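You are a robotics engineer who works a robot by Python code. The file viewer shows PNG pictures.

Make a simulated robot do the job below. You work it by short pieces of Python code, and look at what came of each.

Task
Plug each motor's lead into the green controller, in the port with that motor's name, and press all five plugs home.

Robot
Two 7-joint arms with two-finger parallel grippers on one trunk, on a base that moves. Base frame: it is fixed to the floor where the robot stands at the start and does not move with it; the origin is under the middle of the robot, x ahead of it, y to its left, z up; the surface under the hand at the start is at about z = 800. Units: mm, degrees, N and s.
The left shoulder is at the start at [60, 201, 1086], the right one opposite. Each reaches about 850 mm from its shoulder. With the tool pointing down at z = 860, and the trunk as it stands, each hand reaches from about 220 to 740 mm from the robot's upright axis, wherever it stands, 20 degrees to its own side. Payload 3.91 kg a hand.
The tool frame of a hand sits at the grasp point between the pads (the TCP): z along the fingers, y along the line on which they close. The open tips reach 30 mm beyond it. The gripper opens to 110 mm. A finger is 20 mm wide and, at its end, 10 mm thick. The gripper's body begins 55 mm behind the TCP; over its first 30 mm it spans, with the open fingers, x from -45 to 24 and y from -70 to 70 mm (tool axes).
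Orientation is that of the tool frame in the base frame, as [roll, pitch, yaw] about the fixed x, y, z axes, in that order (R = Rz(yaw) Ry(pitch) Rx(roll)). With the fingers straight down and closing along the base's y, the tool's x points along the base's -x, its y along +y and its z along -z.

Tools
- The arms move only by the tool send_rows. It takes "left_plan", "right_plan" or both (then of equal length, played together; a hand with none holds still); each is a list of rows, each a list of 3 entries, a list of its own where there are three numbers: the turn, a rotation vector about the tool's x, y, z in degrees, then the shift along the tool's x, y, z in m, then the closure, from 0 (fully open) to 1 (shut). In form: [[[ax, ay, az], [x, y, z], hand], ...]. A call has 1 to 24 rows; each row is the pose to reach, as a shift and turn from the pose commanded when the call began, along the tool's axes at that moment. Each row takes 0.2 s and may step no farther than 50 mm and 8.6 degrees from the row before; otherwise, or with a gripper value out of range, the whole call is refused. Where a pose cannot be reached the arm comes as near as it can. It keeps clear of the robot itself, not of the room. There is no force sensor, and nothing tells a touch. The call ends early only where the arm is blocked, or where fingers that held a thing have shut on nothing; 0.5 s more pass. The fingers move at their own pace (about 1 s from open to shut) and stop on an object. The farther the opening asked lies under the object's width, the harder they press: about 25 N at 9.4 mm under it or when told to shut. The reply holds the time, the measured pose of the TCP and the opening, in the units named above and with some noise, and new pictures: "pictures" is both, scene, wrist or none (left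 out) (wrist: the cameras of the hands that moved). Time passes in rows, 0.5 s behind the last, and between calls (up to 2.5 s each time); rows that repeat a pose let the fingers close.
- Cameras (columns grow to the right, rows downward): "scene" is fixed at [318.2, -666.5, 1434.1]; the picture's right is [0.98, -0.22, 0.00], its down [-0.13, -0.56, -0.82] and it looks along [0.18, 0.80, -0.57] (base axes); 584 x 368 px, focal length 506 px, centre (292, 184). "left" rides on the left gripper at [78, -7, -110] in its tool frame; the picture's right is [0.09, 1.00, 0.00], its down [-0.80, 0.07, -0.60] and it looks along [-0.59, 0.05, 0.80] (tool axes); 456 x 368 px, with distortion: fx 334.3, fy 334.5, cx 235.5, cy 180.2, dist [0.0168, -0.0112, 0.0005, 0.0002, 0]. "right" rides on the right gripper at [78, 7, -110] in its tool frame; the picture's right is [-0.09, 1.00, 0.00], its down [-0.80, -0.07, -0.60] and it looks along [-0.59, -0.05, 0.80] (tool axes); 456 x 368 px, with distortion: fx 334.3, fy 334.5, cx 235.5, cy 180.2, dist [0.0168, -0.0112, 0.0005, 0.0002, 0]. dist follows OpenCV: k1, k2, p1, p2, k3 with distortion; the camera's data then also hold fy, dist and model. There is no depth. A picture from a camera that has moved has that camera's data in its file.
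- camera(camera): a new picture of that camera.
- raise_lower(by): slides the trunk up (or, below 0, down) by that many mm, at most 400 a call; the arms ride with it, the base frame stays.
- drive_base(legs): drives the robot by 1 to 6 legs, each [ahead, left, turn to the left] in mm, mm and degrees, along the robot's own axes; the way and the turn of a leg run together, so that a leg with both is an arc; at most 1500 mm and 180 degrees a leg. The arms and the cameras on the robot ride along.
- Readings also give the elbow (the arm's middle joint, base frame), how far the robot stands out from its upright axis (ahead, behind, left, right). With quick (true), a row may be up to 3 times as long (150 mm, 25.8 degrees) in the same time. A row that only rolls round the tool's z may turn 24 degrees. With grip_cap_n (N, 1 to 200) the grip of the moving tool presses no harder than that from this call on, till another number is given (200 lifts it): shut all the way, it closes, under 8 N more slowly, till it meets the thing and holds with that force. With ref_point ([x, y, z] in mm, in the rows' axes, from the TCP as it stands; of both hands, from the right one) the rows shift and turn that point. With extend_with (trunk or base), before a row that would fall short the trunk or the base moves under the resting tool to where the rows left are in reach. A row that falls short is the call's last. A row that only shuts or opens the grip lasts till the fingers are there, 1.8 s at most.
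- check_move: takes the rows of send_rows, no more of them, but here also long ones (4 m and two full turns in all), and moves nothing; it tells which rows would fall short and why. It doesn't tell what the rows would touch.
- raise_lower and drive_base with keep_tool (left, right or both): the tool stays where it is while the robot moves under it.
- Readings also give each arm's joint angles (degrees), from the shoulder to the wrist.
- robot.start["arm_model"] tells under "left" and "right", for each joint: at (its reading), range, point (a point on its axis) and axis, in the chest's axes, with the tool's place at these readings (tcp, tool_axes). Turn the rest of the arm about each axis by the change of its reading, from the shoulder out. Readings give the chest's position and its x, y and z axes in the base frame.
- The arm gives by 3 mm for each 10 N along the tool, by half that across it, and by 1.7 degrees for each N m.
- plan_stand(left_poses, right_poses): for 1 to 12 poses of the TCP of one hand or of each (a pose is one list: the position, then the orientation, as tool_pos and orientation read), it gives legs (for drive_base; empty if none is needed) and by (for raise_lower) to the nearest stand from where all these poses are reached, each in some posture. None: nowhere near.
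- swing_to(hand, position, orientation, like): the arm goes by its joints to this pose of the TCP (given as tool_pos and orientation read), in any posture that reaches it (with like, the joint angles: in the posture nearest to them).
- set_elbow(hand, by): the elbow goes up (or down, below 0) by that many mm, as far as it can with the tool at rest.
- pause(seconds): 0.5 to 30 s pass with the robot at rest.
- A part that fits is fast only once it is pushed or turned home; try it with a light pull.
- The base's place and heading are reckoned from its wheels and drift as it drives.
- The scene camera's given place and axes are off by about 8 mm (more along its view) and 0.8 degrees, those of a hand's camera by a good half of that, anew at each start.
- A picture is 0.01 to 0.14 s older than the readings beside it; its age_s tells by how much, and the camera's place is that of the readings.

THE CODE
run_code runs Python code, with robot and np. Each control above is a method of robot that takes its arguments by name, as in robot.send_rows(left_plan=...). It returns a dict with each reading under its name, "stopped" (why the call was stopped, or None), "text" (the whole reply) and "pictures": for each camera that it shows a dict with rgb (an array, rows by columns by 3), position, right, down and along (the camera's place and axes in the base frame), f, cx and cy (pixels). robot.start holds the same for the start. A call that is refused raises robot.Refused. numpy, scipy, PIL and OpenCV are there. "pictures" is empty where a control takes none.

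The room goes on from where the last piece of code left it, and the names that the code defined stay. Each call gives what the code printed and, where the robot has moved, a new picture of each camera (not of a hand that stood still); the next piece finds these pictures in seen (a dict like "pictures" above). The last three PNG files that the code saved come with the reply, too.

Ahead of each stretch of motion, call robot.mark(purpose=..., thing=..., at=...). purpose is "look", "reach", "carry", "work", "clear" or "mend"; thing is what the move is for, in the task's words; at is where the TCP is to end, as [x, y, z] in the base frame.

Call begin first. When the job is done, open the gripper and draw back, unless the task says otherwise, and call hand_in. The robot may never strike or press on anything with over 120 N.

Request:
begin()

```text
The code runs in /workdir/runs/start0.
t: 0.0
left_tool_pos: [395.2, 206.8, 1123.1]
left_orientation: [179.9, -0.1, 179.9]
left_finger_gap: 110.1
left_joint angles: [-14.6, 8.2, -1.6, 101.4, -19.9, 76.0, 18.8]
left_elbow: [104.8, 305.2, 1404.7]
right_tool_pos: [357.0, -120.2, 1058.8]
right_orientation: [-180.0, -0.2, -179.9]
right_finger_gap: 110.0
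right_joint angles: [-21.8, 13.4, 3.5, 114.0, -21.2, 63.2, 36.7]
right_elbow: [129.5, -285.2, 1406.3]
trunk travel left (down, up): [-530.0, 60.0]
robot x, y, heading: [0.8, -1.8, -0.2]
stands out: [442.0, 287.0, 374.0, 358.0]
chest position: [1.1, 0.7, 1085.6]
chest axes: [[1.0, 0.0, -0.0013], [0.0, 1.0, -0.0002], [0.0013, 0.0002, 1.0]]
at 0 s; pictures: scene, right, left
```

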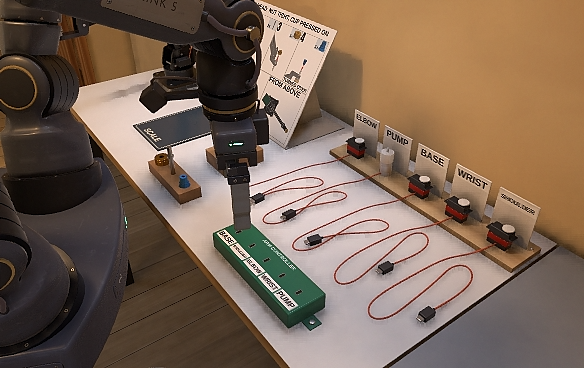

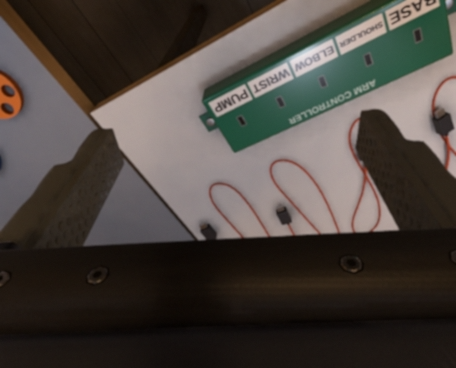

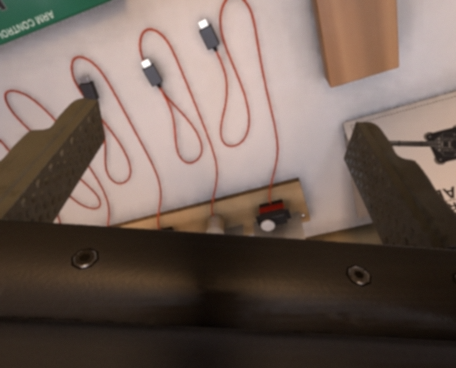

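```python
import cv2, os
from PIL import Image
print(os.getcwd())
print(robot.start.keys())
P=robot.start['pictures']
for k,v in P.items():
    print(k,{a:(b if a!='rgb' else b.shape) for a,b in v.items()})
def save(name,rgb,box=None,s=3):
    im=Image.fromarray(np.asarray(rgb).astype(np.uint8))
    if box: im=im.crop(box)
    im=im.resize((int(im.width*s),int(im.height*s)),Image.BICUBIC)
    im.save(name)
save('scene.png',P['scene']['rgb'],(180,90,584,368),4)
save('right.png',P['right']['rgb'],None,3)
save('left.png',P['left']['rgb'],None,3)
print(robot.start['arm_model'])
```

```text
/workdir/runs/start0
dict_keys(['stopped', 'text', 't', 'left_tool_pos', 'left_orientation', 'left_finger_gap', 'left_joint angles', 'left_elbow', 'right_tool_pos', 'right_orientation', 'right_finger_gap', 'right_joint angles', 'right_elbow', 'trunk travel left (down, up)', 'robot x, y, heading', 'stands out', 'chest position', 'chest axes', 'pictures', 'arm_model'])
scene {'position': array([ 318.2, -666.5, 1434.1]), 'right': array([ 0.9751, -0.2218,  0.    ]), 'down': array([-0.1265, -0.556 , -0.8215]), 'along': array([ 0.1822,  0.801 , -0.5702]), 'f': 505.5, 'cx': 292.0, 'cy': 184.0, 'age_s': 0.081, 'rgb': (368, 584, 3)}
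right {'position': array([ 279.3, -114.1, 1167.9]), 'right': array([ 8.960e-02,  9.959e-01, -5.000e-04]), 'down': array([ 0.8015, -0.0719,  0.5937]), 'along': array([ 0.5913, -0.0536, -0.8047]), 'f': 334.3, 'cx': 235.5, 'cy': 180.2, 'fy': 334.5, 'dist': array([ 0.0168, -0.0112,  0.0005,  0.0002,  0.    ]), 'model': 'radial', 'age_s': 0.024, 'rgb': (368, 456, 3)}
left {'position': array([ 316.7,  201.5, 1232. ]), 'right': array([-0.0888,  0.996 ,  0.001 ]), 'down': array([0.8019, 0.0709, 0.5931]), 'along': array([ 0.5907,  0.0535, -0.8051]), 'f': 334.3, 'cx': 235.5, 'cy': 180.2, 'fy': 334.5, 'dist': array([ 0.0168, -0.0112,  0.0005,  0.0002,  0.    ]), 'model': 'radial', 'age_s': 0.034, 'rgb': (368, 456, 3)}
{'left': {'at': [-14.57, 8.15, -1.56, 101.38, -19.92, 75.99, 18.82], 'range': [[-129.0, 129.0], [-84.0, 118.0], [-147.0, 147.0], [2.0, 152.0], [-164.0, 164.0], [-115.0, 115.0], [-172.0, 172.0]], 'point': [[58.8, 146.1, -150.9], [58.6, 201.2, 0.3], [72.3, 232.2, 95.9], [104.5, 304.6, 318.9], [196.3, 273.3, 294.8], [391.2, 206.9, 243.8], [391.3, 206.9, 173.8]], 'axis': [[-0.0013, 0.3427, 0.9394], [0.252, 0.9092, -0.3314], [-0.136, -0.3058, -0.9424], [0.2258, 0.9166, -0.33], [-0.9188, 0.3129, 0.2405], [0.3226, 0.9465, 0.0007], [-0.0017, -0.0002, 1.0]], 'slides': [False, False, False, False, False, False, False], 'tcp': [391.6, 207.0, 38.8], 'tool_axes': [[-1.0, 0.0, -0.0017], [0.0, 1.0, 0.0002], [0.0017, 0.0002, -1.0]]}, 'right': {'at': [-21.81, 13.38, 3.53, 113.95, -21.25, 63.22, 36.71], 'range': [[-129.0, 129.0], [-84.0, 118.0], [-147.0, 147.0], [2.0, 152.0], [-164.0, 164.0], [-115.0, 115.0], [-172.0, 172.0]], 'point': [[58.8, -146.4, -150.9], [58.6, -201.6, 0.3], [80.2, -227.3, 95.9], [130.7, -287.1, 319.2], [202.3, -233.8, 274.4], [354.3, -120.6, 179.0], [354.4, -120.6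, 109.0]], 'axis': [[0.0013, 0.3431, -0.9393], [-0.3719, 0.8721, 0.318], [0.2136, -0.253, 0.9436], [-0.4268, 0.8447, 0.3231], [0.7164, 0.5338, -0.4493], [-0.5978, 0.8017, -0.0007], [0.0017, 0.0003, -1.0]], 'slides': [False, False, False, False, False, False, False], 'tcp': [354.6, -120.5, -26.0], 'tool_axes': [[-1.0, -0.0001, -0.0017], [-0.0001, 1.0, 0.0003], [0.0017, 0.0003, -1.0]]}}
at 0 s; pictures: scene.png, right.png, left.png
```

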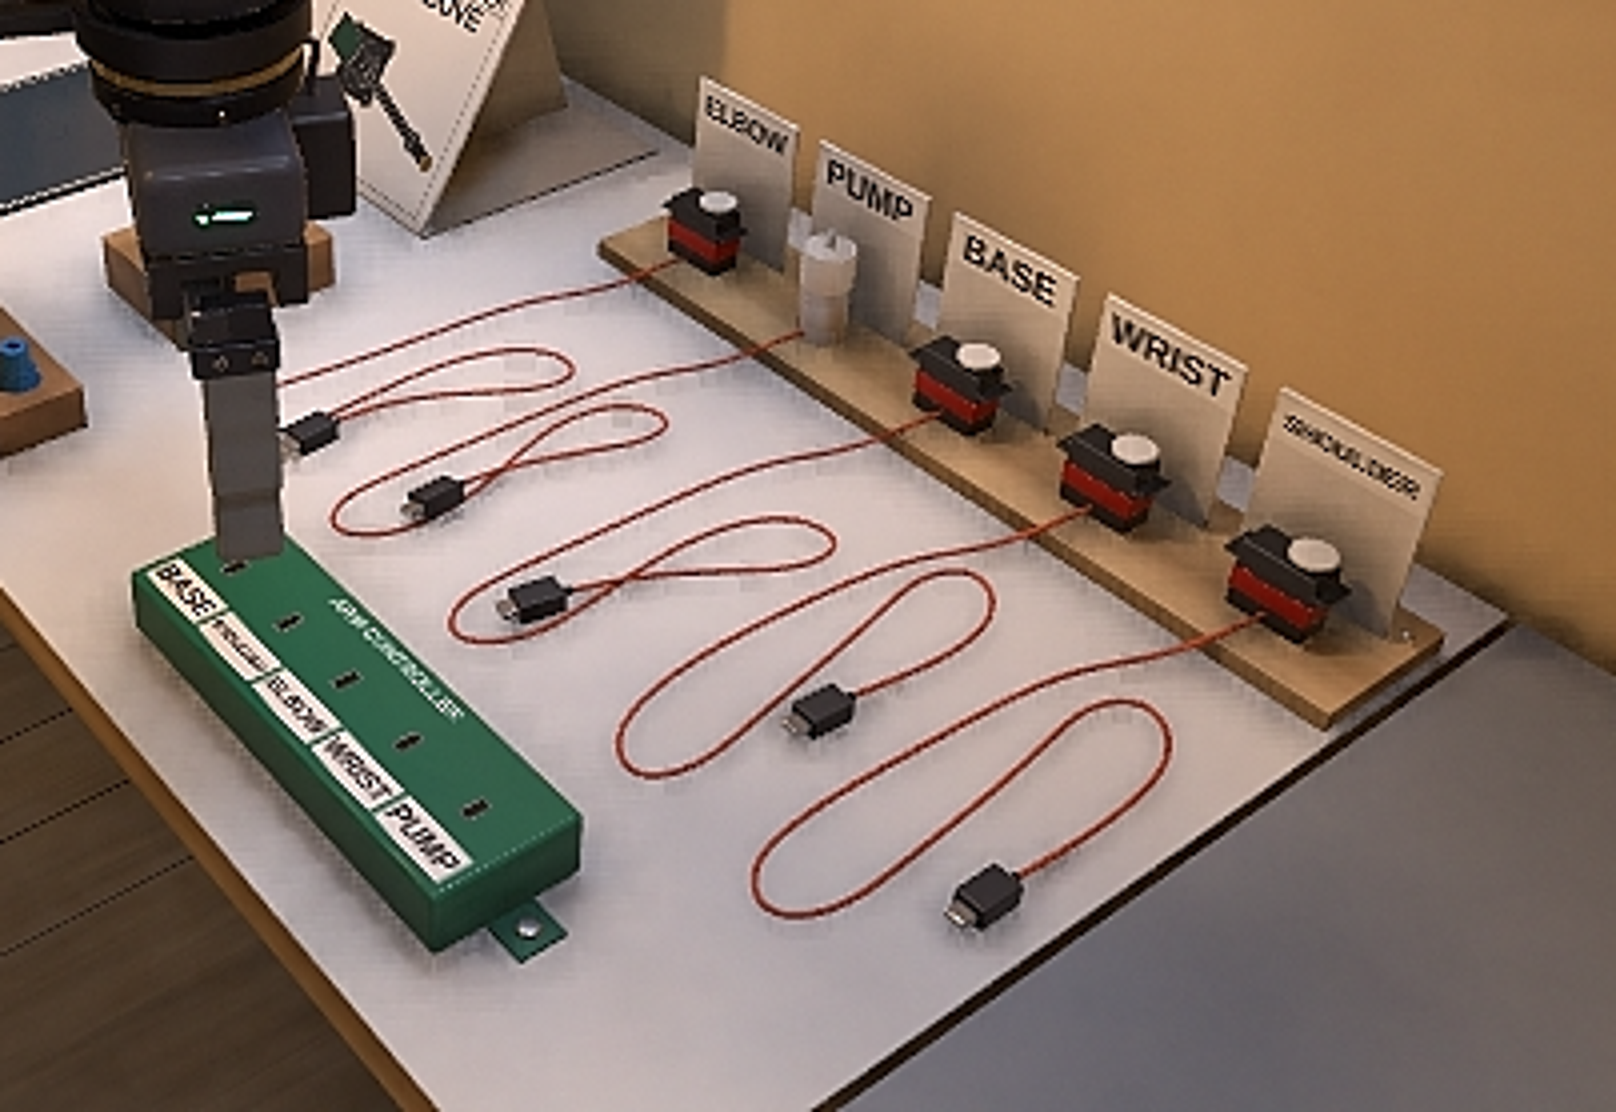

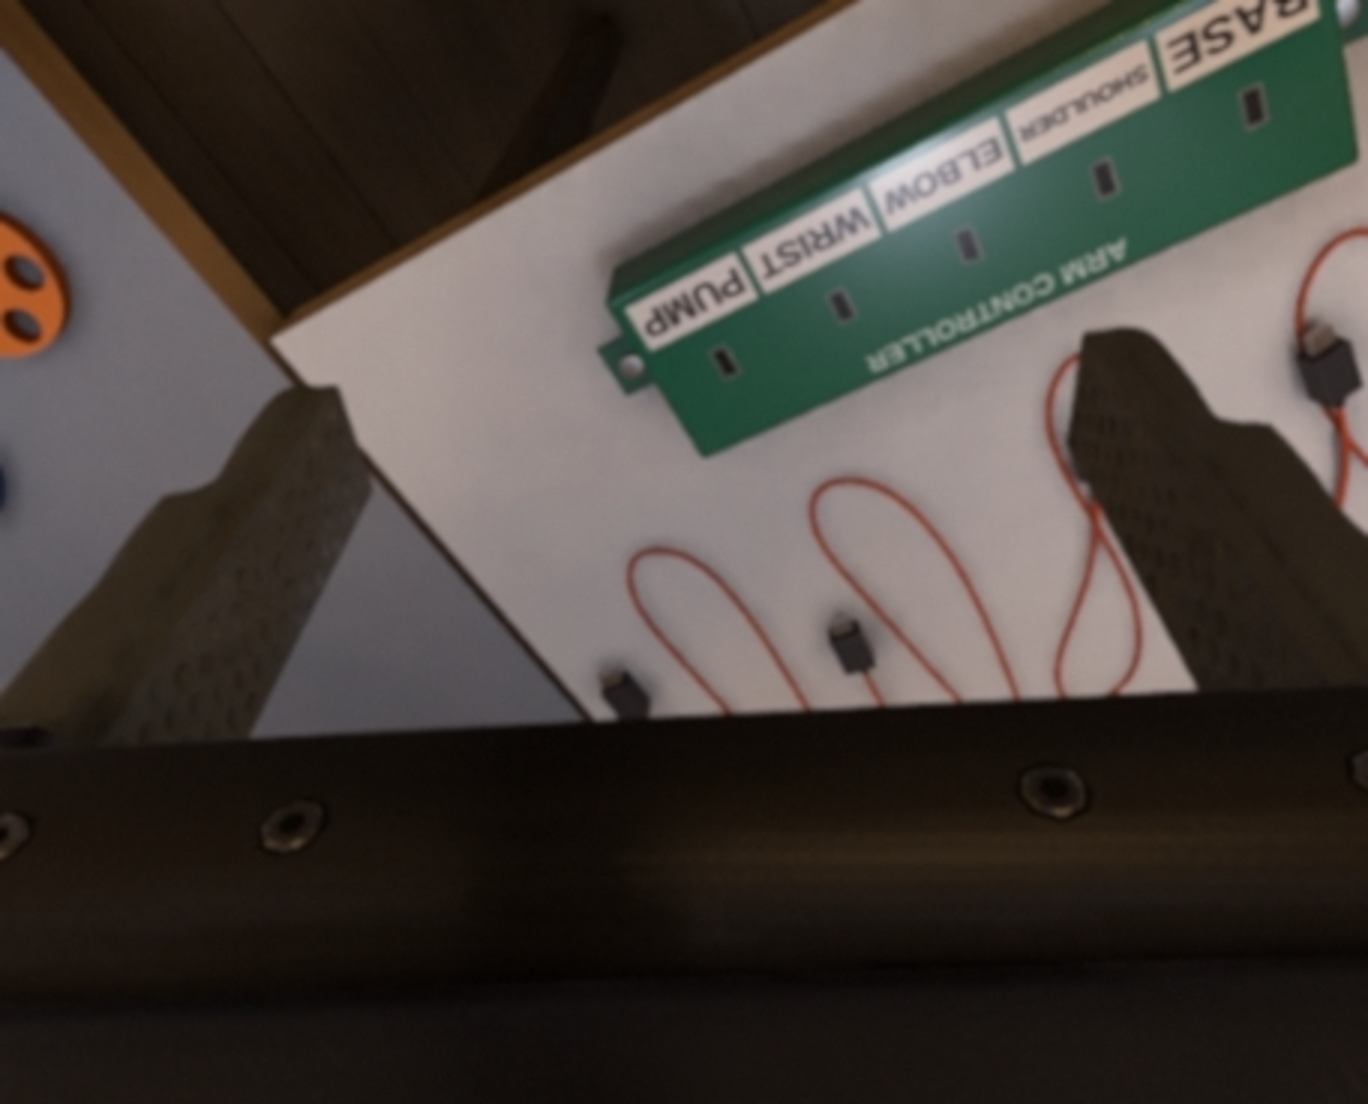

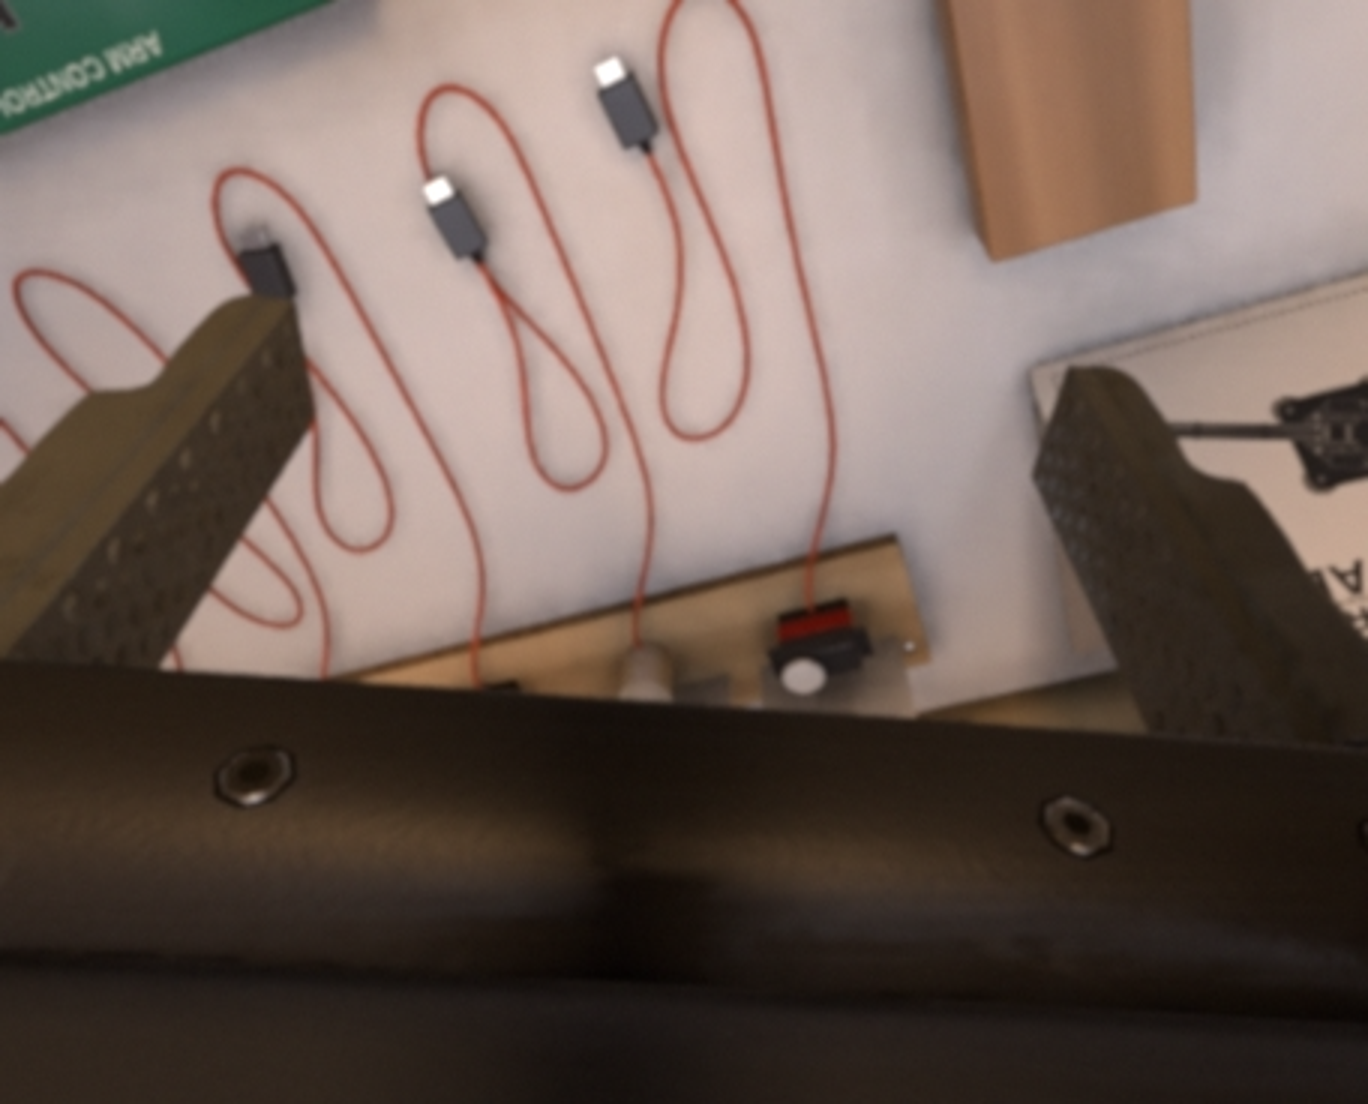

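```python
from scipy.spatial.transform import Rotation as Rot
from scipy.optimize import least_squares
def avgpic(cam,n=8):
    L=[robot.camera(camera=cam) for i in range(n)]
    ps=[l['pictures'][cam] for l in L]
    p=dict(ps[0]); p['rgb']=np.mean([q['rgb'].astype(float) for q in ps],0)
    for k in ['position','right','down','along']:
        p[k]=np.mean([q[k] for q in ps],0)
    p['L']=L
    return p
S0=avgpic('scene',8); R0=avgpic('right',6); L0=avgpic('left',6)
print(S0['L'][0].keys()); print(S0['L'][0]['text']); print(R0['L'][-1]['text'])
for l in R0['L']: print(l['pictures']['right']['position'],l['pictures']['right']['along'])
def ray(p,u,v):
    K=np.array([[p['f'],0,p['cx']],[0,p.get('fy',p['f']),p['cy']],[0,0,1]])
    d=cv2.undistortPoints(np.array([[[u,v]]],float),K,np.array(p.get('dist',np.zeros(5)),float))[0,0]
    r=p['right']*d[0]+p['down']*d[1]+p['along']
    return np.array(p['position'],float),r/np.linalg.norm(r)
def onz(p,u,v,z):
    o,r=ray(p,u,v); return o+r*(z-o[2])/r[2]
def tri(obs):
    A=np.zeros((3,3));b=np.zeros(3);rs=[]
    for p,u,v in obs:
        o,r=ray(p,u,v);M=np.eye(3)-np.outer(r,r);A+=M;b+=M@o;rs.append((o,r))
    X=np.linalg.solve(A,b)
    return X,[np.linalg.norm(np.cross(X-o,r)) for o,r in rs]
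save('scene.png',S0['rgb'],(200,170,460,340),6)
save('right.png',R0['rgb'],(180,0,456,250),5)
save('left.png',L0['rgb'],(50,0,270,130),7)
```

```text
dict_keys(['stopped', 'text', 'taken', 'pictures'])
taken
taken
[ 279.3 -114.1 1167.9] [ 0.5913 -0.0536 -0.8047]
[ 279.3 -114.1 1167.9] [ 0.5913 -0.0536 -0.8047]
[ 279.3 -114.1 1167.9] [ 0.5913 -0.0536 -0.8047]
[ 279.3 -114.1 1167.9] [ 0.5913 -0.0536 -0.8047]
[ 279.3 -114.1 1167.9] [ 0.5913 -0.0536 -0.8047]
[ 279.3 -114.1 1167.9] [ 0.5913 -0.0536 -0.8047]
at 0 s; pictures: scene.png, right.png, left.png
```

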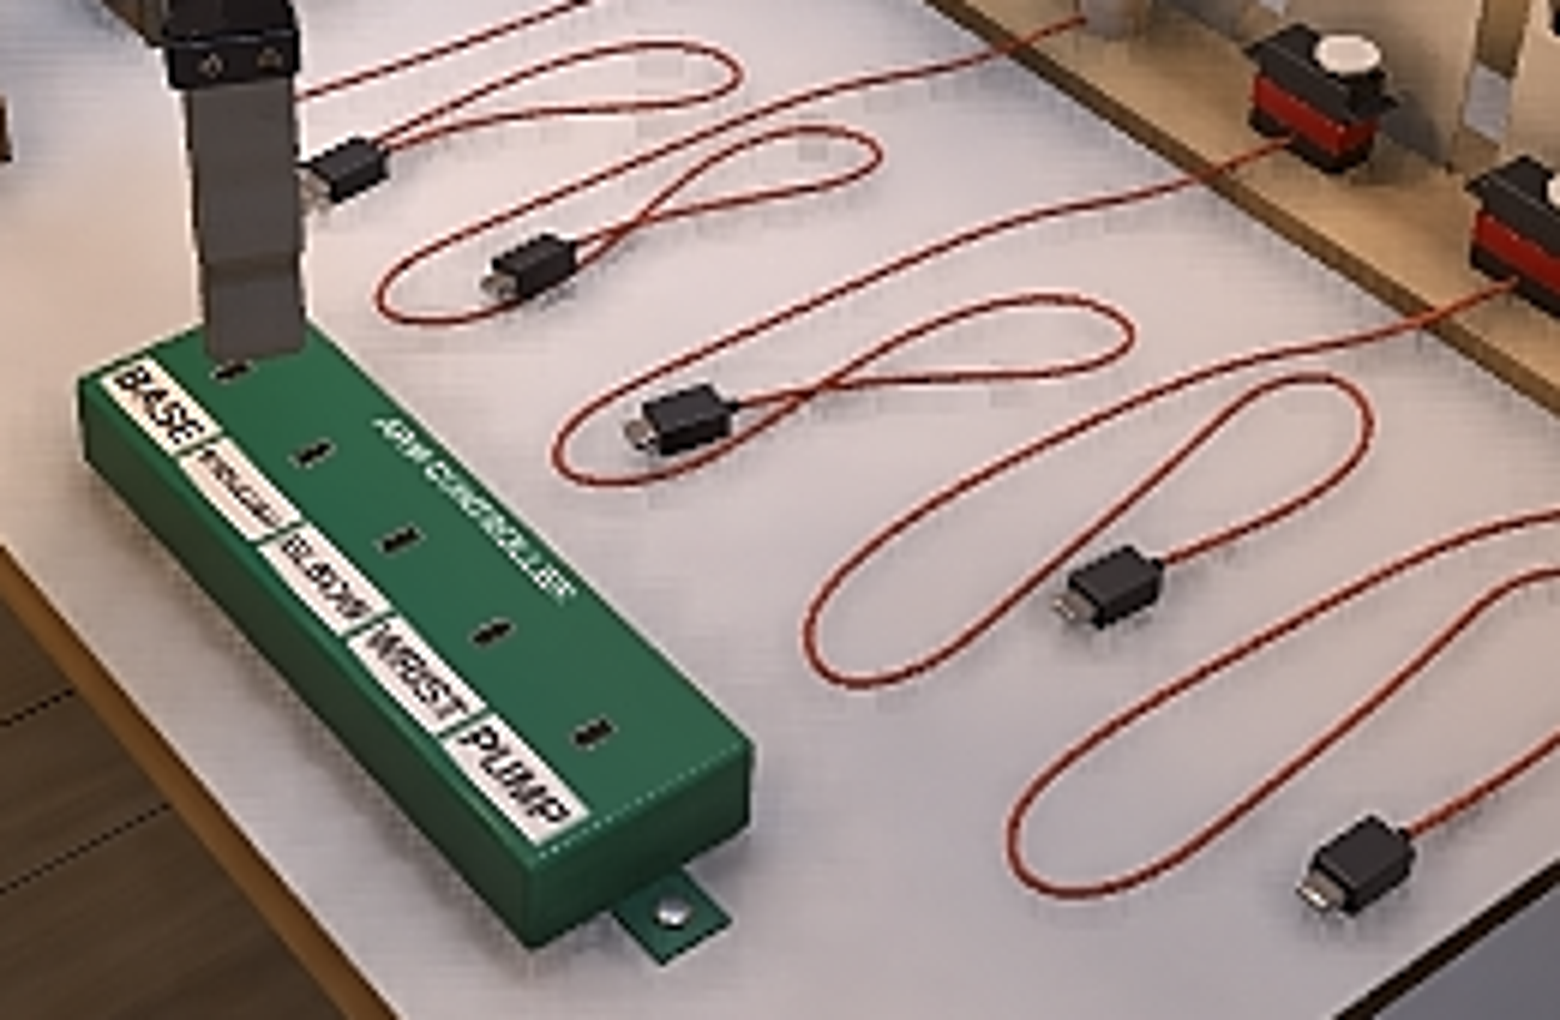

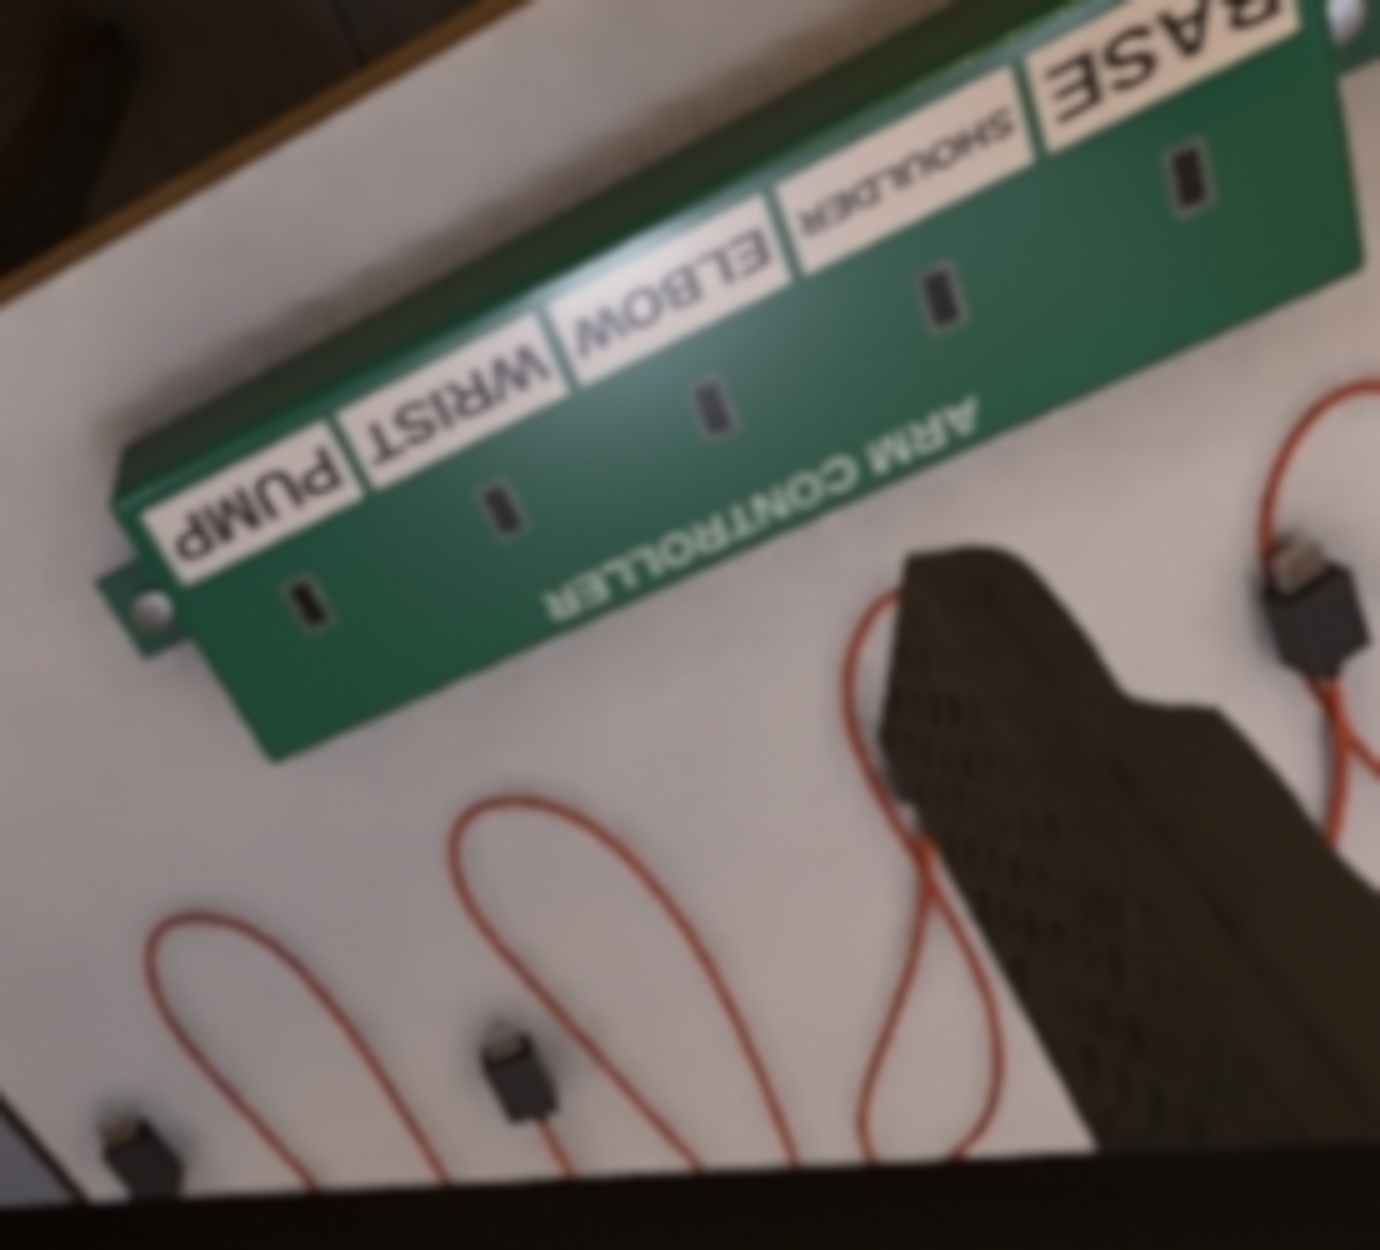

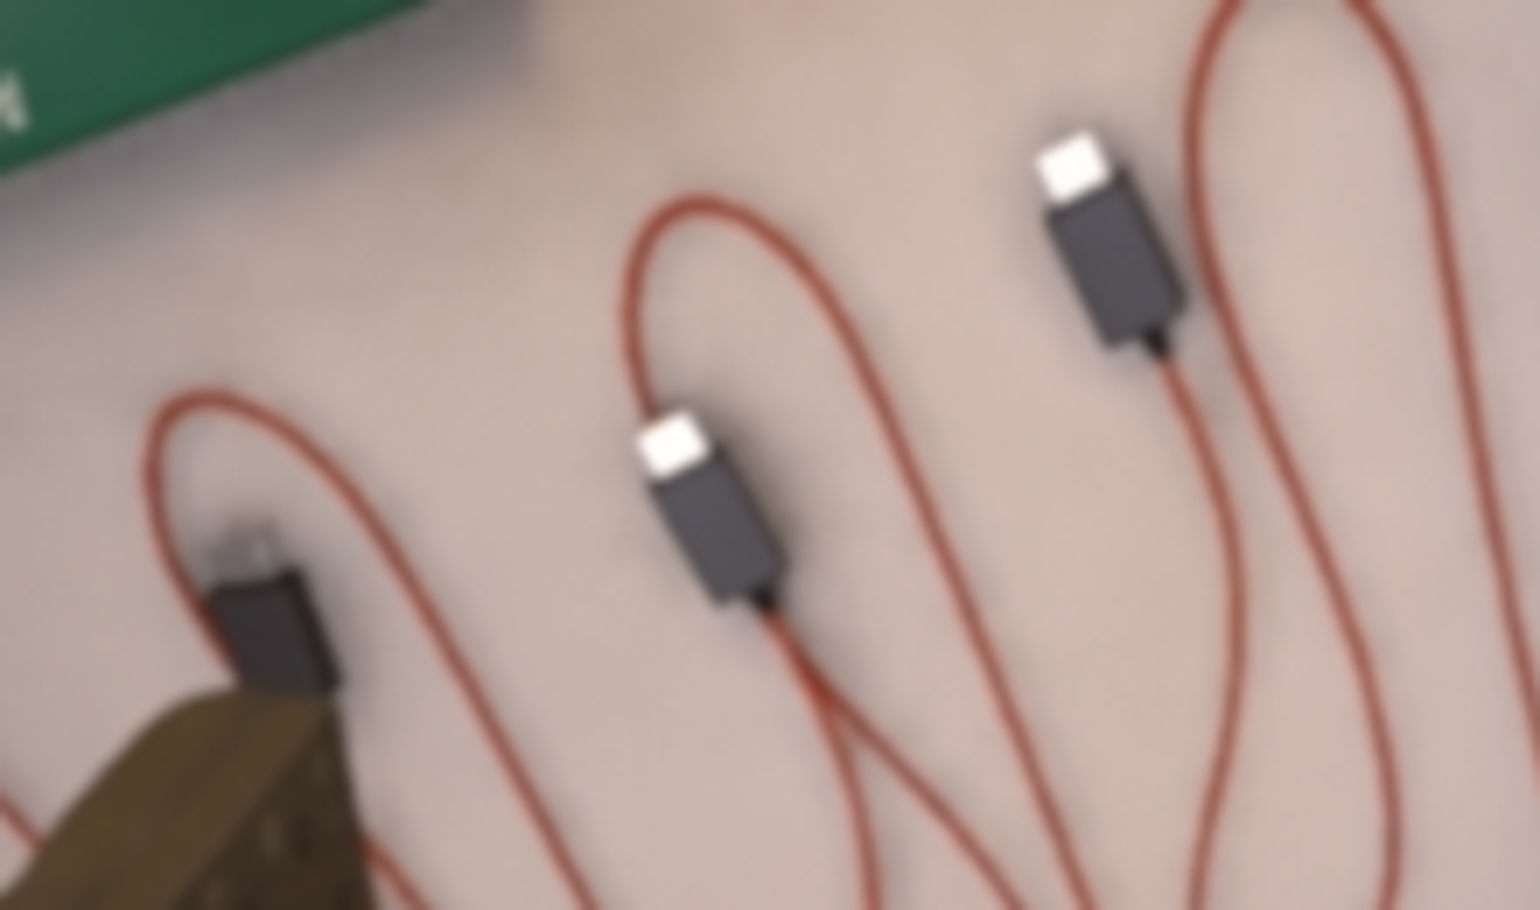

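```python
np.set_printoptions(precision=2,suppress=True,linewidth=160)
sS=lambda X,Y:(200+X/6-.5,170+Y/6-.5)
sR=lambda X,Y:(180+X/5-.5,Y/5-.5)
sL=lambda X,Y:(50+X/7-.5,Y/7-.5)
names=['BASE','SHOULDER','ELBOW','WRIST','PUMP']
pS=[(231,372),(312,453),(399,540),(492,633),(591,733)]
pR=[(1188,178),(941,297),(714,408),(502,509),(308,603)]
for n,a,b in zip(names,pS,pR):
    print(n,*tri([(S0,*sS(*a)),(R0,*sR(*b))]))
print('corner',*tri([(S0,*sS(752,742)),(R0,*sR(275,765))]))
print('corner',*tri([(S0,*sS(530,865)),(R0,*sR(110,500))]))
print('corner bottom',*tri([(S0,*sS(532,948)),(R0,*sR(124,443))]))
print('screw',*tri([(S0,*sS(673,912)),(R0,*sR(151,609))]))
print('tab',*tri([(S0,*sS(662,965)),(R0,*sR(95,580))]))
print('tab',*tri([(S0,*sS(733,922)),(R0,*sR(146,660))]))
print('wrist plug',*tri([(S0,*sS(1115,586)),(R0,*sR(519,1078))]))
print('pump plug',*tri([(S0,*sS(535,266)),(R0,*sR(1316,618)),(L0,*sL(718,526))]))
print('elbow plug',*tri([(S0,*sS(348,168)),(L0,*sL(1116,258))]))
for n,a,b in [('ELBOW',(305,190),(393,150)),('PUMP',(488,288),(583,245)),('BASE',(630,435),(742,404)),('WRIST',(1062,613),(1168,560)),('SHOULDER',(1308,898),(1414,833))]:
    A=onz(S0,*sS(*a),806);B=onz(S0,*sS(*b),806);print(n,A,B,np.linalg.norm(A-B),np.degrees(np.arctan2(*(B-A)[[1,0]])))
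for a in [(1043,213),(1122,168),(1188,303),(1108,350),(1035,160),(1090,130),(1110,175),(1058,203)]:
    print(onz(L0,*sL(*a),810))
for n,a in [('ELBOW',(680,262)),('PUMP',(803,333)),('BASE',(938,415)),('WRIST',(1088,510)),('SHOULDER',(1258,620))]:
    print(n,onz(S0,180+a[0]/4,90+a[1]/4,820))
```

```text
BASE [376.38  51.25 830.52] [np.float64(3.705366985796746), np.float64(3.705366985796772)]
SHOULDER [394.46   7.69 831.48] [np.float64(3.9064625621642546), np.float64(3.906462562164273)]
ELBOW [412.71 -35.51 832.18] [np.float64(3.9822973696551855), np.float64(3.982297369655058)]
WRIST [430.53 -79.07 833.39] [np.float64(4.2769017866898675), np.float64(4.276901786689795)]
PUMP [ 448.32 -121.86  834.2 ] [np.float64(4.332680020023042), np.float64(4.332680020023023)]
corner [ 489.93 -132.98  832.45] [np.float64(4.0072808862054545), np.float64(4.007280886205372)]
corner [ 421.96 -161.7   833.86] [np.float64(5.282423523337024), np.float64(5.282423523336955)]
corner bottom [ 422.22 -161.2   801.45] [np.float64(5.454768566278042), np.float64(5.45476856627812)]
screw [ 461.24 -160.36  804.49] [np.float64(4.394931934994972), np.float64(4.394931934995069)]
tab [ 454.73 -173.21  800.5 ] [np.float64(4.69063581231472), np.float64(4.69063581231461)]
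tab [ 476.72 -163.96  800.58] [np.float64(4.328674441935659), np.float64(4.328674441935619)]
wrist plug [619.69 -73.02 804.64] [np.float64(3.2429086552743716), np.float64(3.242908655274394)]
pump plug [479.77 109.68 809.38] [np.float64(8.15015156074986), np.float64(2.498695887872163), np.float64(9.147025459240012)]
elbow plug [427.87 179.25 806.76] [np.float64(9.132742454532988), np.float64(9.132742454533068)]
ELBOW [420.62 174.05 806.  ] [454.56 190.52 806.  ] 37.71726280395948 25.885963489961487
PUMP [471.32 106.81 806.  ] [507.36 122.46 806.  ] 39.29323606016936 23.472907200418952
BASE [499.5   25.18 806.  ] [537.53  31.64 806.  ] 38.574601710033136 9.628021996274349
WRIST [603.1  -78.21 806.  ] [641.6  -64.35 806.  ] 40.916134135421466 19.80042570057946
SHOULDER [ 628.7  -191.55  806.  ] [ 665.7  -177.34  806.  ] 39.63702952283664 21.01480280386808
[411.7  166.72 810.  ]
[403.56 179.63 810.  ]
[423.87 191.83 810.  ]
[432.84 178.46 810.  ]
[403.63 165.21 810.  ]
[398.28 174.14 810.  ]
[404.81 177.69 810.  ]
[409.91 169.19 810.  ]
ELBOW [671.28 279.35 820.  ]
PUMP [713.82 193.31 820.  ]
BASE [754.18 105.29 820.  ]
WRIST [792.51  15.74 820.  ]
SHOULDER [829.74 -74.67 820.  ]
at 0 s; pictures: none, as the robot has not moved
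```

```python
th=np.radians(22.5);U=np.array([np.cos(th),np.sin(th),0]);V=np.array([-np.sin(th),np.cos(th),0]);Z=np.array([0,0,1.])
uv=lambda X:np.array([X@U,X@V,X[2]])
print('white edge',uv(onz(R0,272/3,340/3,800)),uv(onz(R0,860/3,0,800)))
print('grey edge',uv(onz(R0,0,25/3,800)),uv(onz(R0,590/3,720/3,800)))
print('far corner',uv(onz(S0,557,244,800)),uv(onz(S0,322,110,800)))
print('block', [uv(onz(L0,a/3,b/3,830)) for a,b in [(995,262),(1197,200),(950,0),(1188,0)]])
print('block scene',[uv(onz(S0,a,b,800)) for a,b in [(206,160),(226,177),(263,160)]])
print('fixture',[uv(onz(S0,a,b,800)) for a,b in [(181,204),(201,196),(150,171)]])
print('sign',[uv(onz(S0,a,b,800)) for a,b in [(286,149),(345,128)]])
for z in (900,920,940): print('label top',z,uv(onz(S0,501,187,z)),uv(onz(S0,540,207,z)))
print('label bottom',uv(onz(S0,527,249,812)))
for z in (750,800,850,900,935): print('body',z,[onz(S0,a,b,z)[:2] for a,b in [(103,160),(122,205),(128,250),(122,300),(95,365)]])
g=np.clip((S0['rgb']/255)**0.55*255,0,255)
save('a.png',g,(0,0,300,368),4)
save('b.png',g,(120,30,300,240),6)
```

```text
white edge [ 287.39 -445.14  800.  ] [ 284.35 -192.79  800.  ]
grey edge [ 159.96 -446.63  800.  ] [ 529.96 -446.78  800.  ]
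far corner [ 858.96 -441.21  800.  ] [844.39 254.76 800.  ]
block [array([551.9 , 133.03, 830.  ]), array([550.55, 212.76, 830.  ]), array([450.71, 130.68, 830.  ]), array([476.16, 211.2 , 830.  ])]
block scene [array([458.74, 206.38, 800.  ]), array([462.03, 116.01, 800.  ]), array([568.57, 128.57, 800.  ])]
fixture [array([336.28,  81.87, 800.  ]), array([383.16,  83.26, 800.  ]), array([332.39, 237.92, 800.  ])]
sign [array([641.74, 138.75, 800.  ]), array([828.82, 137.46, 800.  ])]
label top 900 [ 791.46 -339.53  900.  ] [ 795.08 -416.21  900.  ]
label top 920 [ 763.28 -354.44  920.  ] [ 766.77 -428.24  920.  ]
label top 940 [ 735.11 -369.34  940.  ] [ 738.45 -440.28  940.  ]
label bottom [ 786.19 -422.97  812.  ]
body 750 [array([ 91.06, 505.86]), array([147.29, 298.52]), array([166.05, 141.71]), array([160.63,   7.94]), array([ 125.79, -121.69])]
body 800 [array([107.66, 420.17]), array([159.78, 227.99]), array([177.17,  82.64]), array([172.15, -41.35]), array([ 139.85, -161.51])]
body 850 [array([124.26, 334.49]), array([172.27, 157.46]), array([188.29,  23.57]), array([183.66, -90.65]), array([ 153.92, -201.33])]
body 900 [array([140.86, 248.8 ]), array([184.76,  86.93]), array([199.41, -35.5 ]), array([ 195.18, -139.94]), array([ 167.98, -241.15])]
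body 935 [array([152.49, 188.82]), array([193.51,  37.55]), array([207.2 , -76.85]), array([ 203.24, -174.45]), array([ 177.82, -269.02])]
at 0 s; pictures: a.png, b.png
```

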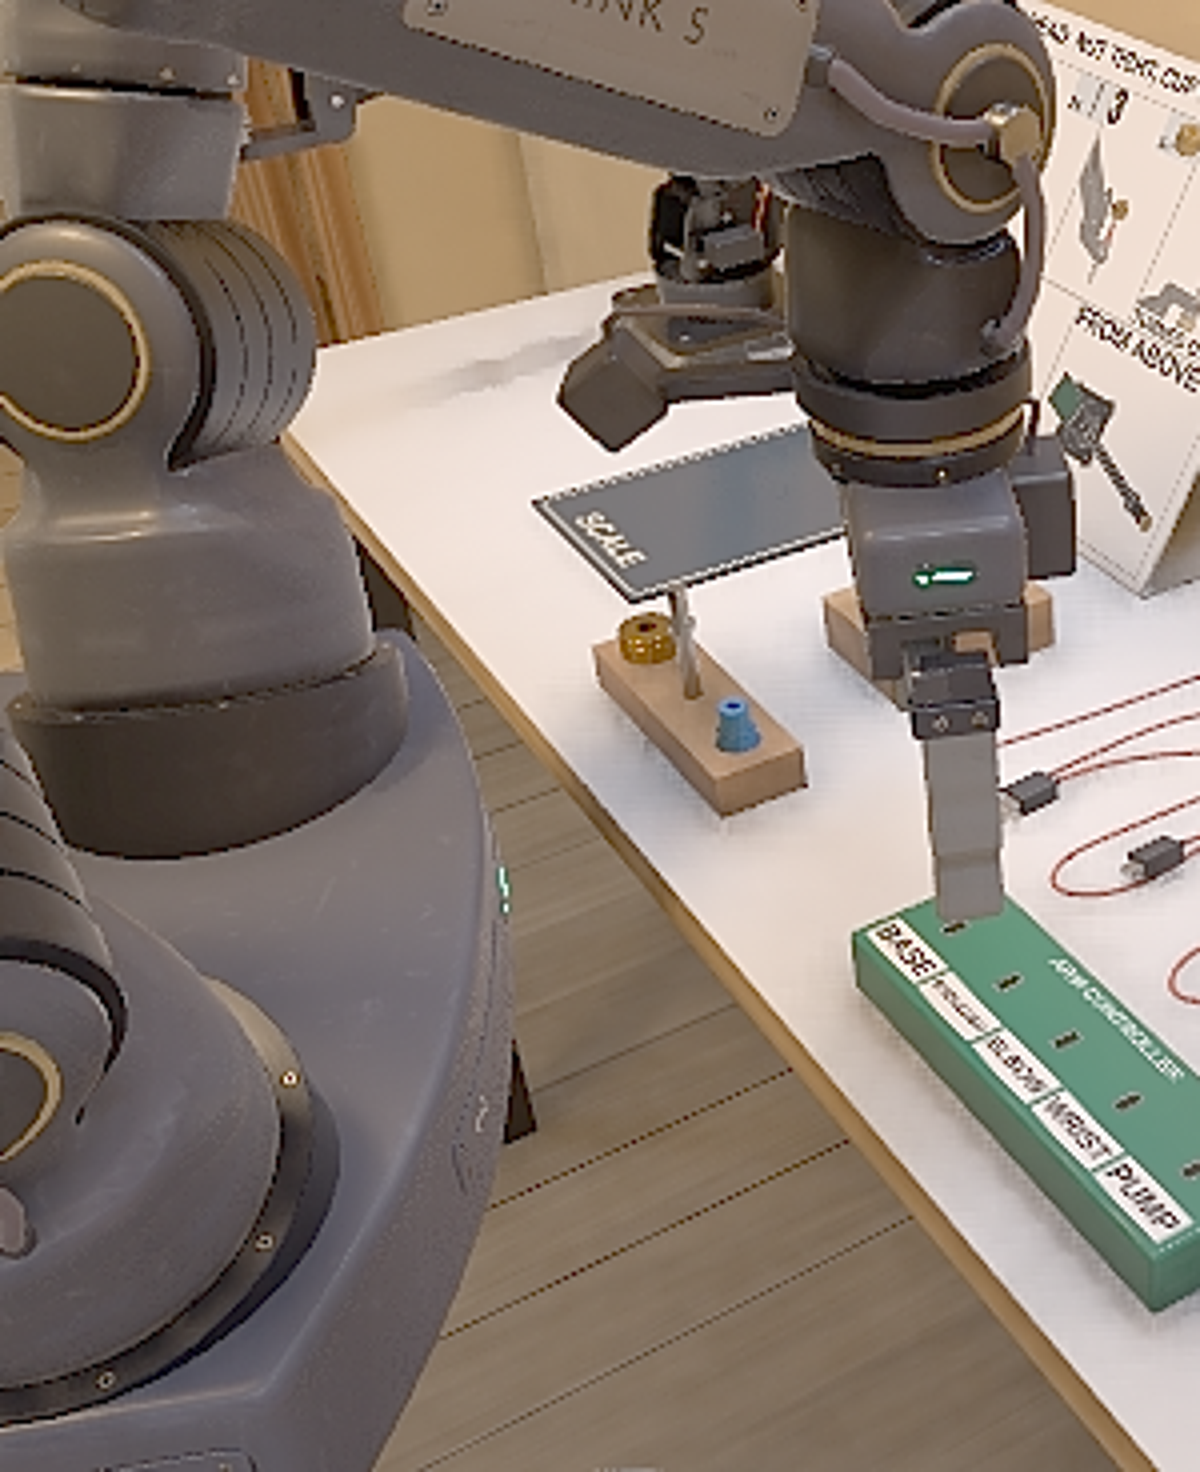

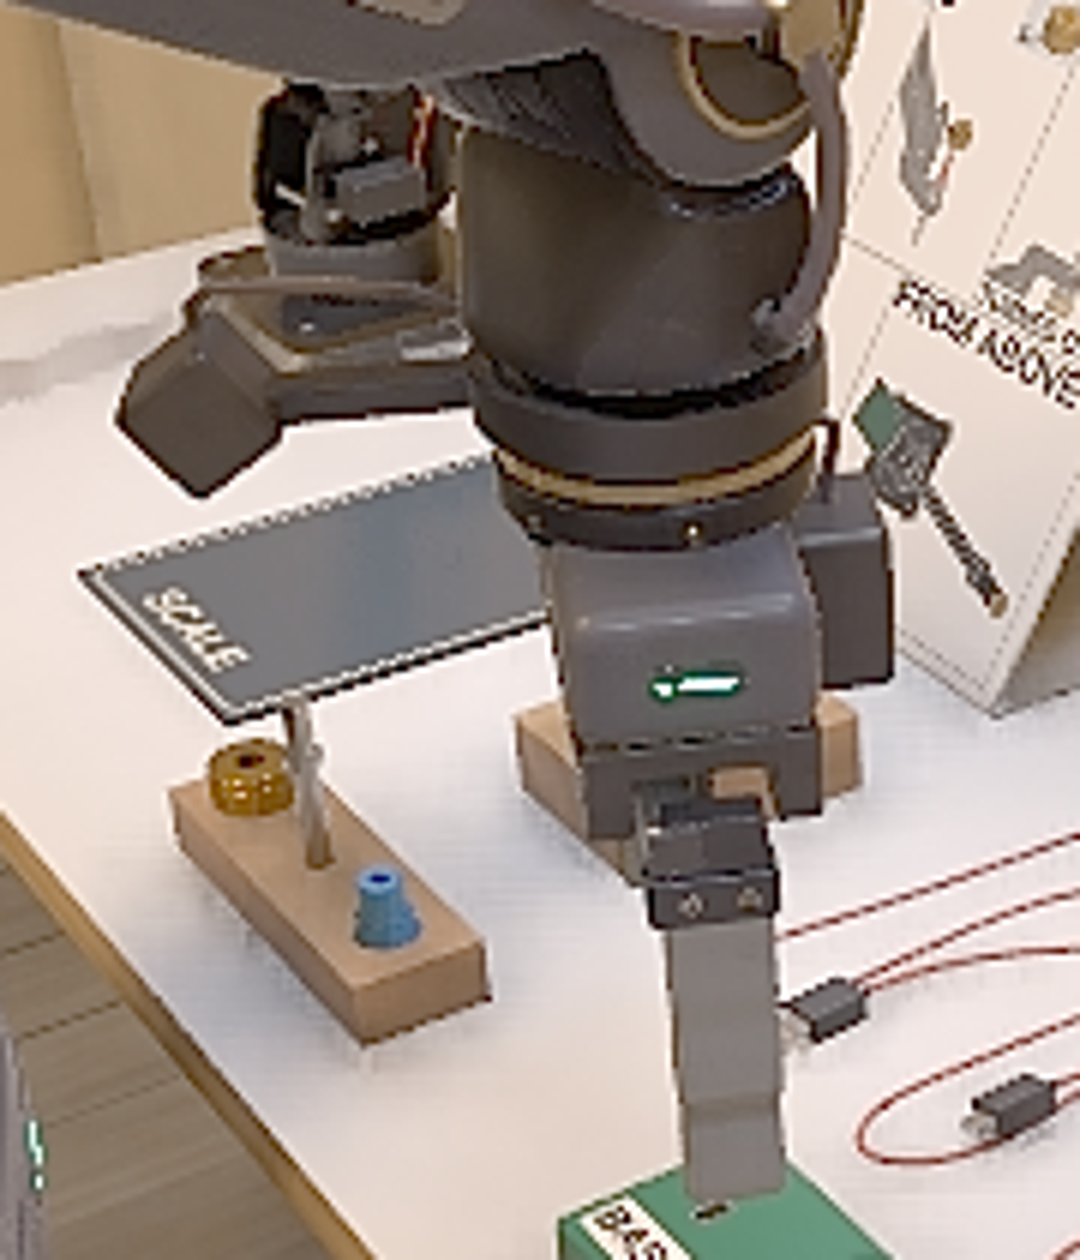

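```python
AM=robot.start['arm_model']['right']
def fk(q,full=False):
    R=np.eye(3);t=np.zeros(3);pts=[]
    for i in range(7):
        a=np.array(AM['axis'][i]);a/=np.linalg.norm(a);p=np.array(AM['point'][i])
        pts.append(R@p+t)
        Ri=Rot.from_rotvec(a*np.radians(q[i]-AM['at'][i])).as_matrix()
        t=R@(p-Ri@p)+t;R=R@Ri
    out=(R@np.array(AM['tcp'])+t,R@np.array(AM['tool_axes']).T)
    return out+(pts,) if full else out
rng=np.array(AM['range'])
def ik(p,R,q0):
    def f(q):
        a,b=fk(q)
        return np.r_[a-p,Rot.from_matrix(b@R.T).as_rotvec()*300,0.003*(q-q0),0.5*((q-rng.mean(1))/(np.ptp(rng,axis=1)/2))**5]
    r=least_squares(f,np.clip(q0,rng[:,0]+1,rng[:,1]-1),bounds=(rng[:,0],rng[:,1]))
    return r.x,np.linalg.norm(r.fun[:6])
def Rgrasp(yaw,al=45):
    a=np.radians(al);b=np.array([np.cos(np.radians(yaw)),np.sin(np.radians(yaw)),0])
    z=-b*np.sin(a)-Z*np.cos(a);x=-b*np.cos(a)+Z*np.sin(a)
    return np.c_[x,np.cross(z,x),z]
def Rins(al=45,V=V):
    a=np.radians(al);z=V*np.cos(a)-Z*np.sin(a);x=-V*np.sin(a)-Z*np.cos(a)
    return np.c_[x,np.cross(z,x),z]
W=lambda u,v,z:u*U+v*V+z*Z
eul=lambda R:Rot.from_matrix(R).as_euler('xyz',degrees=True)
plugs={'ELBOW':(473,1,26),'PUMP':(496,-81,25),'BASE':(489,-172,10),'WRIST':(547,-304,20),'SHOULDER':(527,-418,21)}
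poses=[]
for i,n in enumerate(names):
    u,v,y=plugs[n];R=Rgrasp(y);p=W(u+5,v,803)-R@np.array([-10,0,30])
    poses+=[(n+' pre',p+Z*45,R),(n+' g',p,R)]
    R=Rins();poses.append((n+' ins',W(367,-97-47*i,849)-R@np.array([-8,0,28]),R))
print(robot.plan_stand(right_poses=[list(p)+list(eul(R)) for n,p,R in poses if 'pre' not in n])['text'])
for hd,du,dv in [(22.5,50,-60),(35,40,-60),(45,30,-60)]:
    Rb=Rot.from_euler('z',hd,degrees=True).as_matrix();c=W(du,dv,1085.6);q=np.array(AM['at'])
    print(hd,du,dv)
    for n,p,R in poses:
        q,e=ik(Rb.T@(p-c),Rb.T@R,np.array(AM['at']))
        print('  ',n.ljust(14),q.round(0),round(e,1),uv(Rb@fk(q,True)[2][3]+c).round(0))
```

```text
legs: [[150.0, 75.0, 0.0], [0.0, 0.0, 15.0]]
by: -200.0
22.5 50 -60
   BASE pre       [-2. 67.  2. 65. -5. 92. 26.] 0.0 [ 420. -296. 1213.]
   BASE g         [-0. 73.  2. 63. -6. 89. 25.] 0.0 [ 431. -294. 1182.]
   BASE ins       [ 47.  58.  45. 131. -59.  16. -48.] 0.0 [ 305. -520. 1181.]
   SHOULDER pre   [ 10.  72. -19.  42. -11. 106. -12.] 0.0 [ 424. -352. 1167.]
   SHOULDER g     [ 13.  77. -16.  38. -13. 104. -11.] 0.0 [ 430. -356. 1133.]
   SHOULDER ins   [   5.   42.  -13.  130. -112.  -36.   10.] 0.0 [ 335. -364. 1315.]
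   ELBOW pre      [-21.  83.   6.  46.  -4. 100.  31.] 0.0 [ 421. -161. 1167.]
   ELBOW g        [-20.  88.   6.  43.  -5.  98.  29.] 0.0 [ 425. -155. 1135.]
   ELBOW ins      [ 70.  57.  55. 128. -43.  33. -76.] 0.0 [ 204. -576. 1166.]
   WRIST pre      [  2.  75. -12.  42.  -8. 107.   1.] 0.0 [ 434. -305. 1165.]
   WRIST g        [  5.  80. -11.  38. -10. 105.   1.] 0.0 [ 440. -306. 1132.]
   WRIST ins      [ 78.  56.  57. 124. -37.  40. -88.] 0.0 [ 167. -583. 1172.]
   PUMP pre       [-15.  78.   2.  51.  -6. 100.  23.] 0.0 [ 428. -207. 1182.]
   PUMP g         [-13.  83.   2.  49.  -7.  97.  23.] 0.0 [ 435. -202. 1150.]
   PUMP ins       [ 83.  53.  57. 119. -31.  47. -99.] 0.0 [ 143. -583. 1184.]
35 40 -60
   BASE pre       [10. 58. -0. 76. -4. 86. 24.] 0.0 [ 440. -289. 1237.]
   BASE g         [12. 64. -0. 73. -5. 83. 23.] 0.0 [ 454. -287. 1206.]
   BASE ins       [  21.   39.   -3.  137. -100.  -28.   -1.] 0.0 [ 370. -358. 1307.]
   SHOULDER pre   [ 23.  62. -18.  53. -13. 100. -13.] 0.0 [ 444. -346. 1196.]
   SHOULDER g     [ 26.  67. -15.  50. -14.  97. -12.] 0.0 [ 451. -353. 1163.]
   SHOULDER ins   [ 81.  54.  55. 135. -49.  23. -68.] 0.0 [ 253. -549. 1179.]
   ELBOW pre      [-9. 72.  5. 61. -4. 93. 31.] 0.0 [ 448. -163. 1200.]
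   ELBOW g        [-8. 78.  5. 58. -5. 90. 30.] 0.0 [ 457. -156. 1169.]
   ELBOW ins      [ 91.  53.  59. 132. -39.  31. -85.] 0.0 [ 206. -560. 1187.]
   WRIST pre      [ 15.  64. -12.  55. -10. 100.   0.] 0.0 [ 454. -302. 1198.]
   WRIST g        [ 17.  69. -10.  52. -11.  98.   1.] 0.0 [ 463. -305. 1166.]
   WRIST ins      [  97.   49.   58.  127.  -27.   38. -101.] 0.0 [ 180. -557. 1209.]
   PUMP pre       [-3. 68.  1. 64. -6. 93. 23.] 0.0 [ 452. -207. 1212.]
   PUMP g         [-1. 73.  1. 62. -7. 90. 23.] 0.0 [ 463. -203. 1181.]
   PUMP ins       [  99.   44.   53.  121.  -17.   44. -116.] 0.0 [ 172. -546. 1234.]
45 30 -60
   BASE pre       [20. 52. -3. 82. -3. 83. 20.] 0.0 [ 451. -273. 1253.]
   BASE g         [22. 57. -3. 79. -4. 79. 20.] 0.0 [ 467. -273. 1221.]
   BASE ins       [  31.   35.   -8.  140. -100.  -32.   -7.] 0.0 [ 386. -336. 1312.]
   SHOULDER pre   [ 35.  56. -18.  58. -13.  97. -15.] 0.0 [ 457. -334. 1207.]
   SHOULDER g     [ 37.  62. -15.  55. -15.  94. -14.] 0.0 [ 465. -342. 1176.]
   SHOULDER ins   [  31.   33.  -20.  137. -112.  -41.   -3.] 0.0 [ 379. -336. 1319.]
   ELBOW pre      [ 1. 65.  3. 70. -3. 88. 30.] 0.0 [ 464. -156. 1221.]
   ELBOW g        [ 2. 70.  3. 67. -4. 85. 29.] 0.0 [ 474. -149. 1189.]
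   ELBOW ins      [  31.   33.  -31.  133. -120.  -50.   -3.] 0.0 [ 378. -337. 1319.]
   WRIST pre      [ 26.  57. -13.  61. -10.  97.  -2.] 0.0 [ 467. -291. 1214.]
   WRIST g        [ 28.  63. -11.  58. -11.  94.  -1.] 0.0 [ 477. -295. 1182.]
   WRIST ins      [ 106.   39.   49.  128.   -7.   37. -126.] 0.0 [ 215. -507. 1262.]
   PUMP pre       [ 7. 60. -1. 72. -5. 89. 22.] 0.0 [ 465. -198. 1231.]
   PUMP g         [ 9. 66. -1. 70. -7. 85. 21.] 0.0 [ 478. -194. 1199.]
   PUMP ins       [ 105.   36.   42.  121.    1.   45. -137.] 0.0 [ 217. -495. 1279.]
at 0 s; pictures: scene
```

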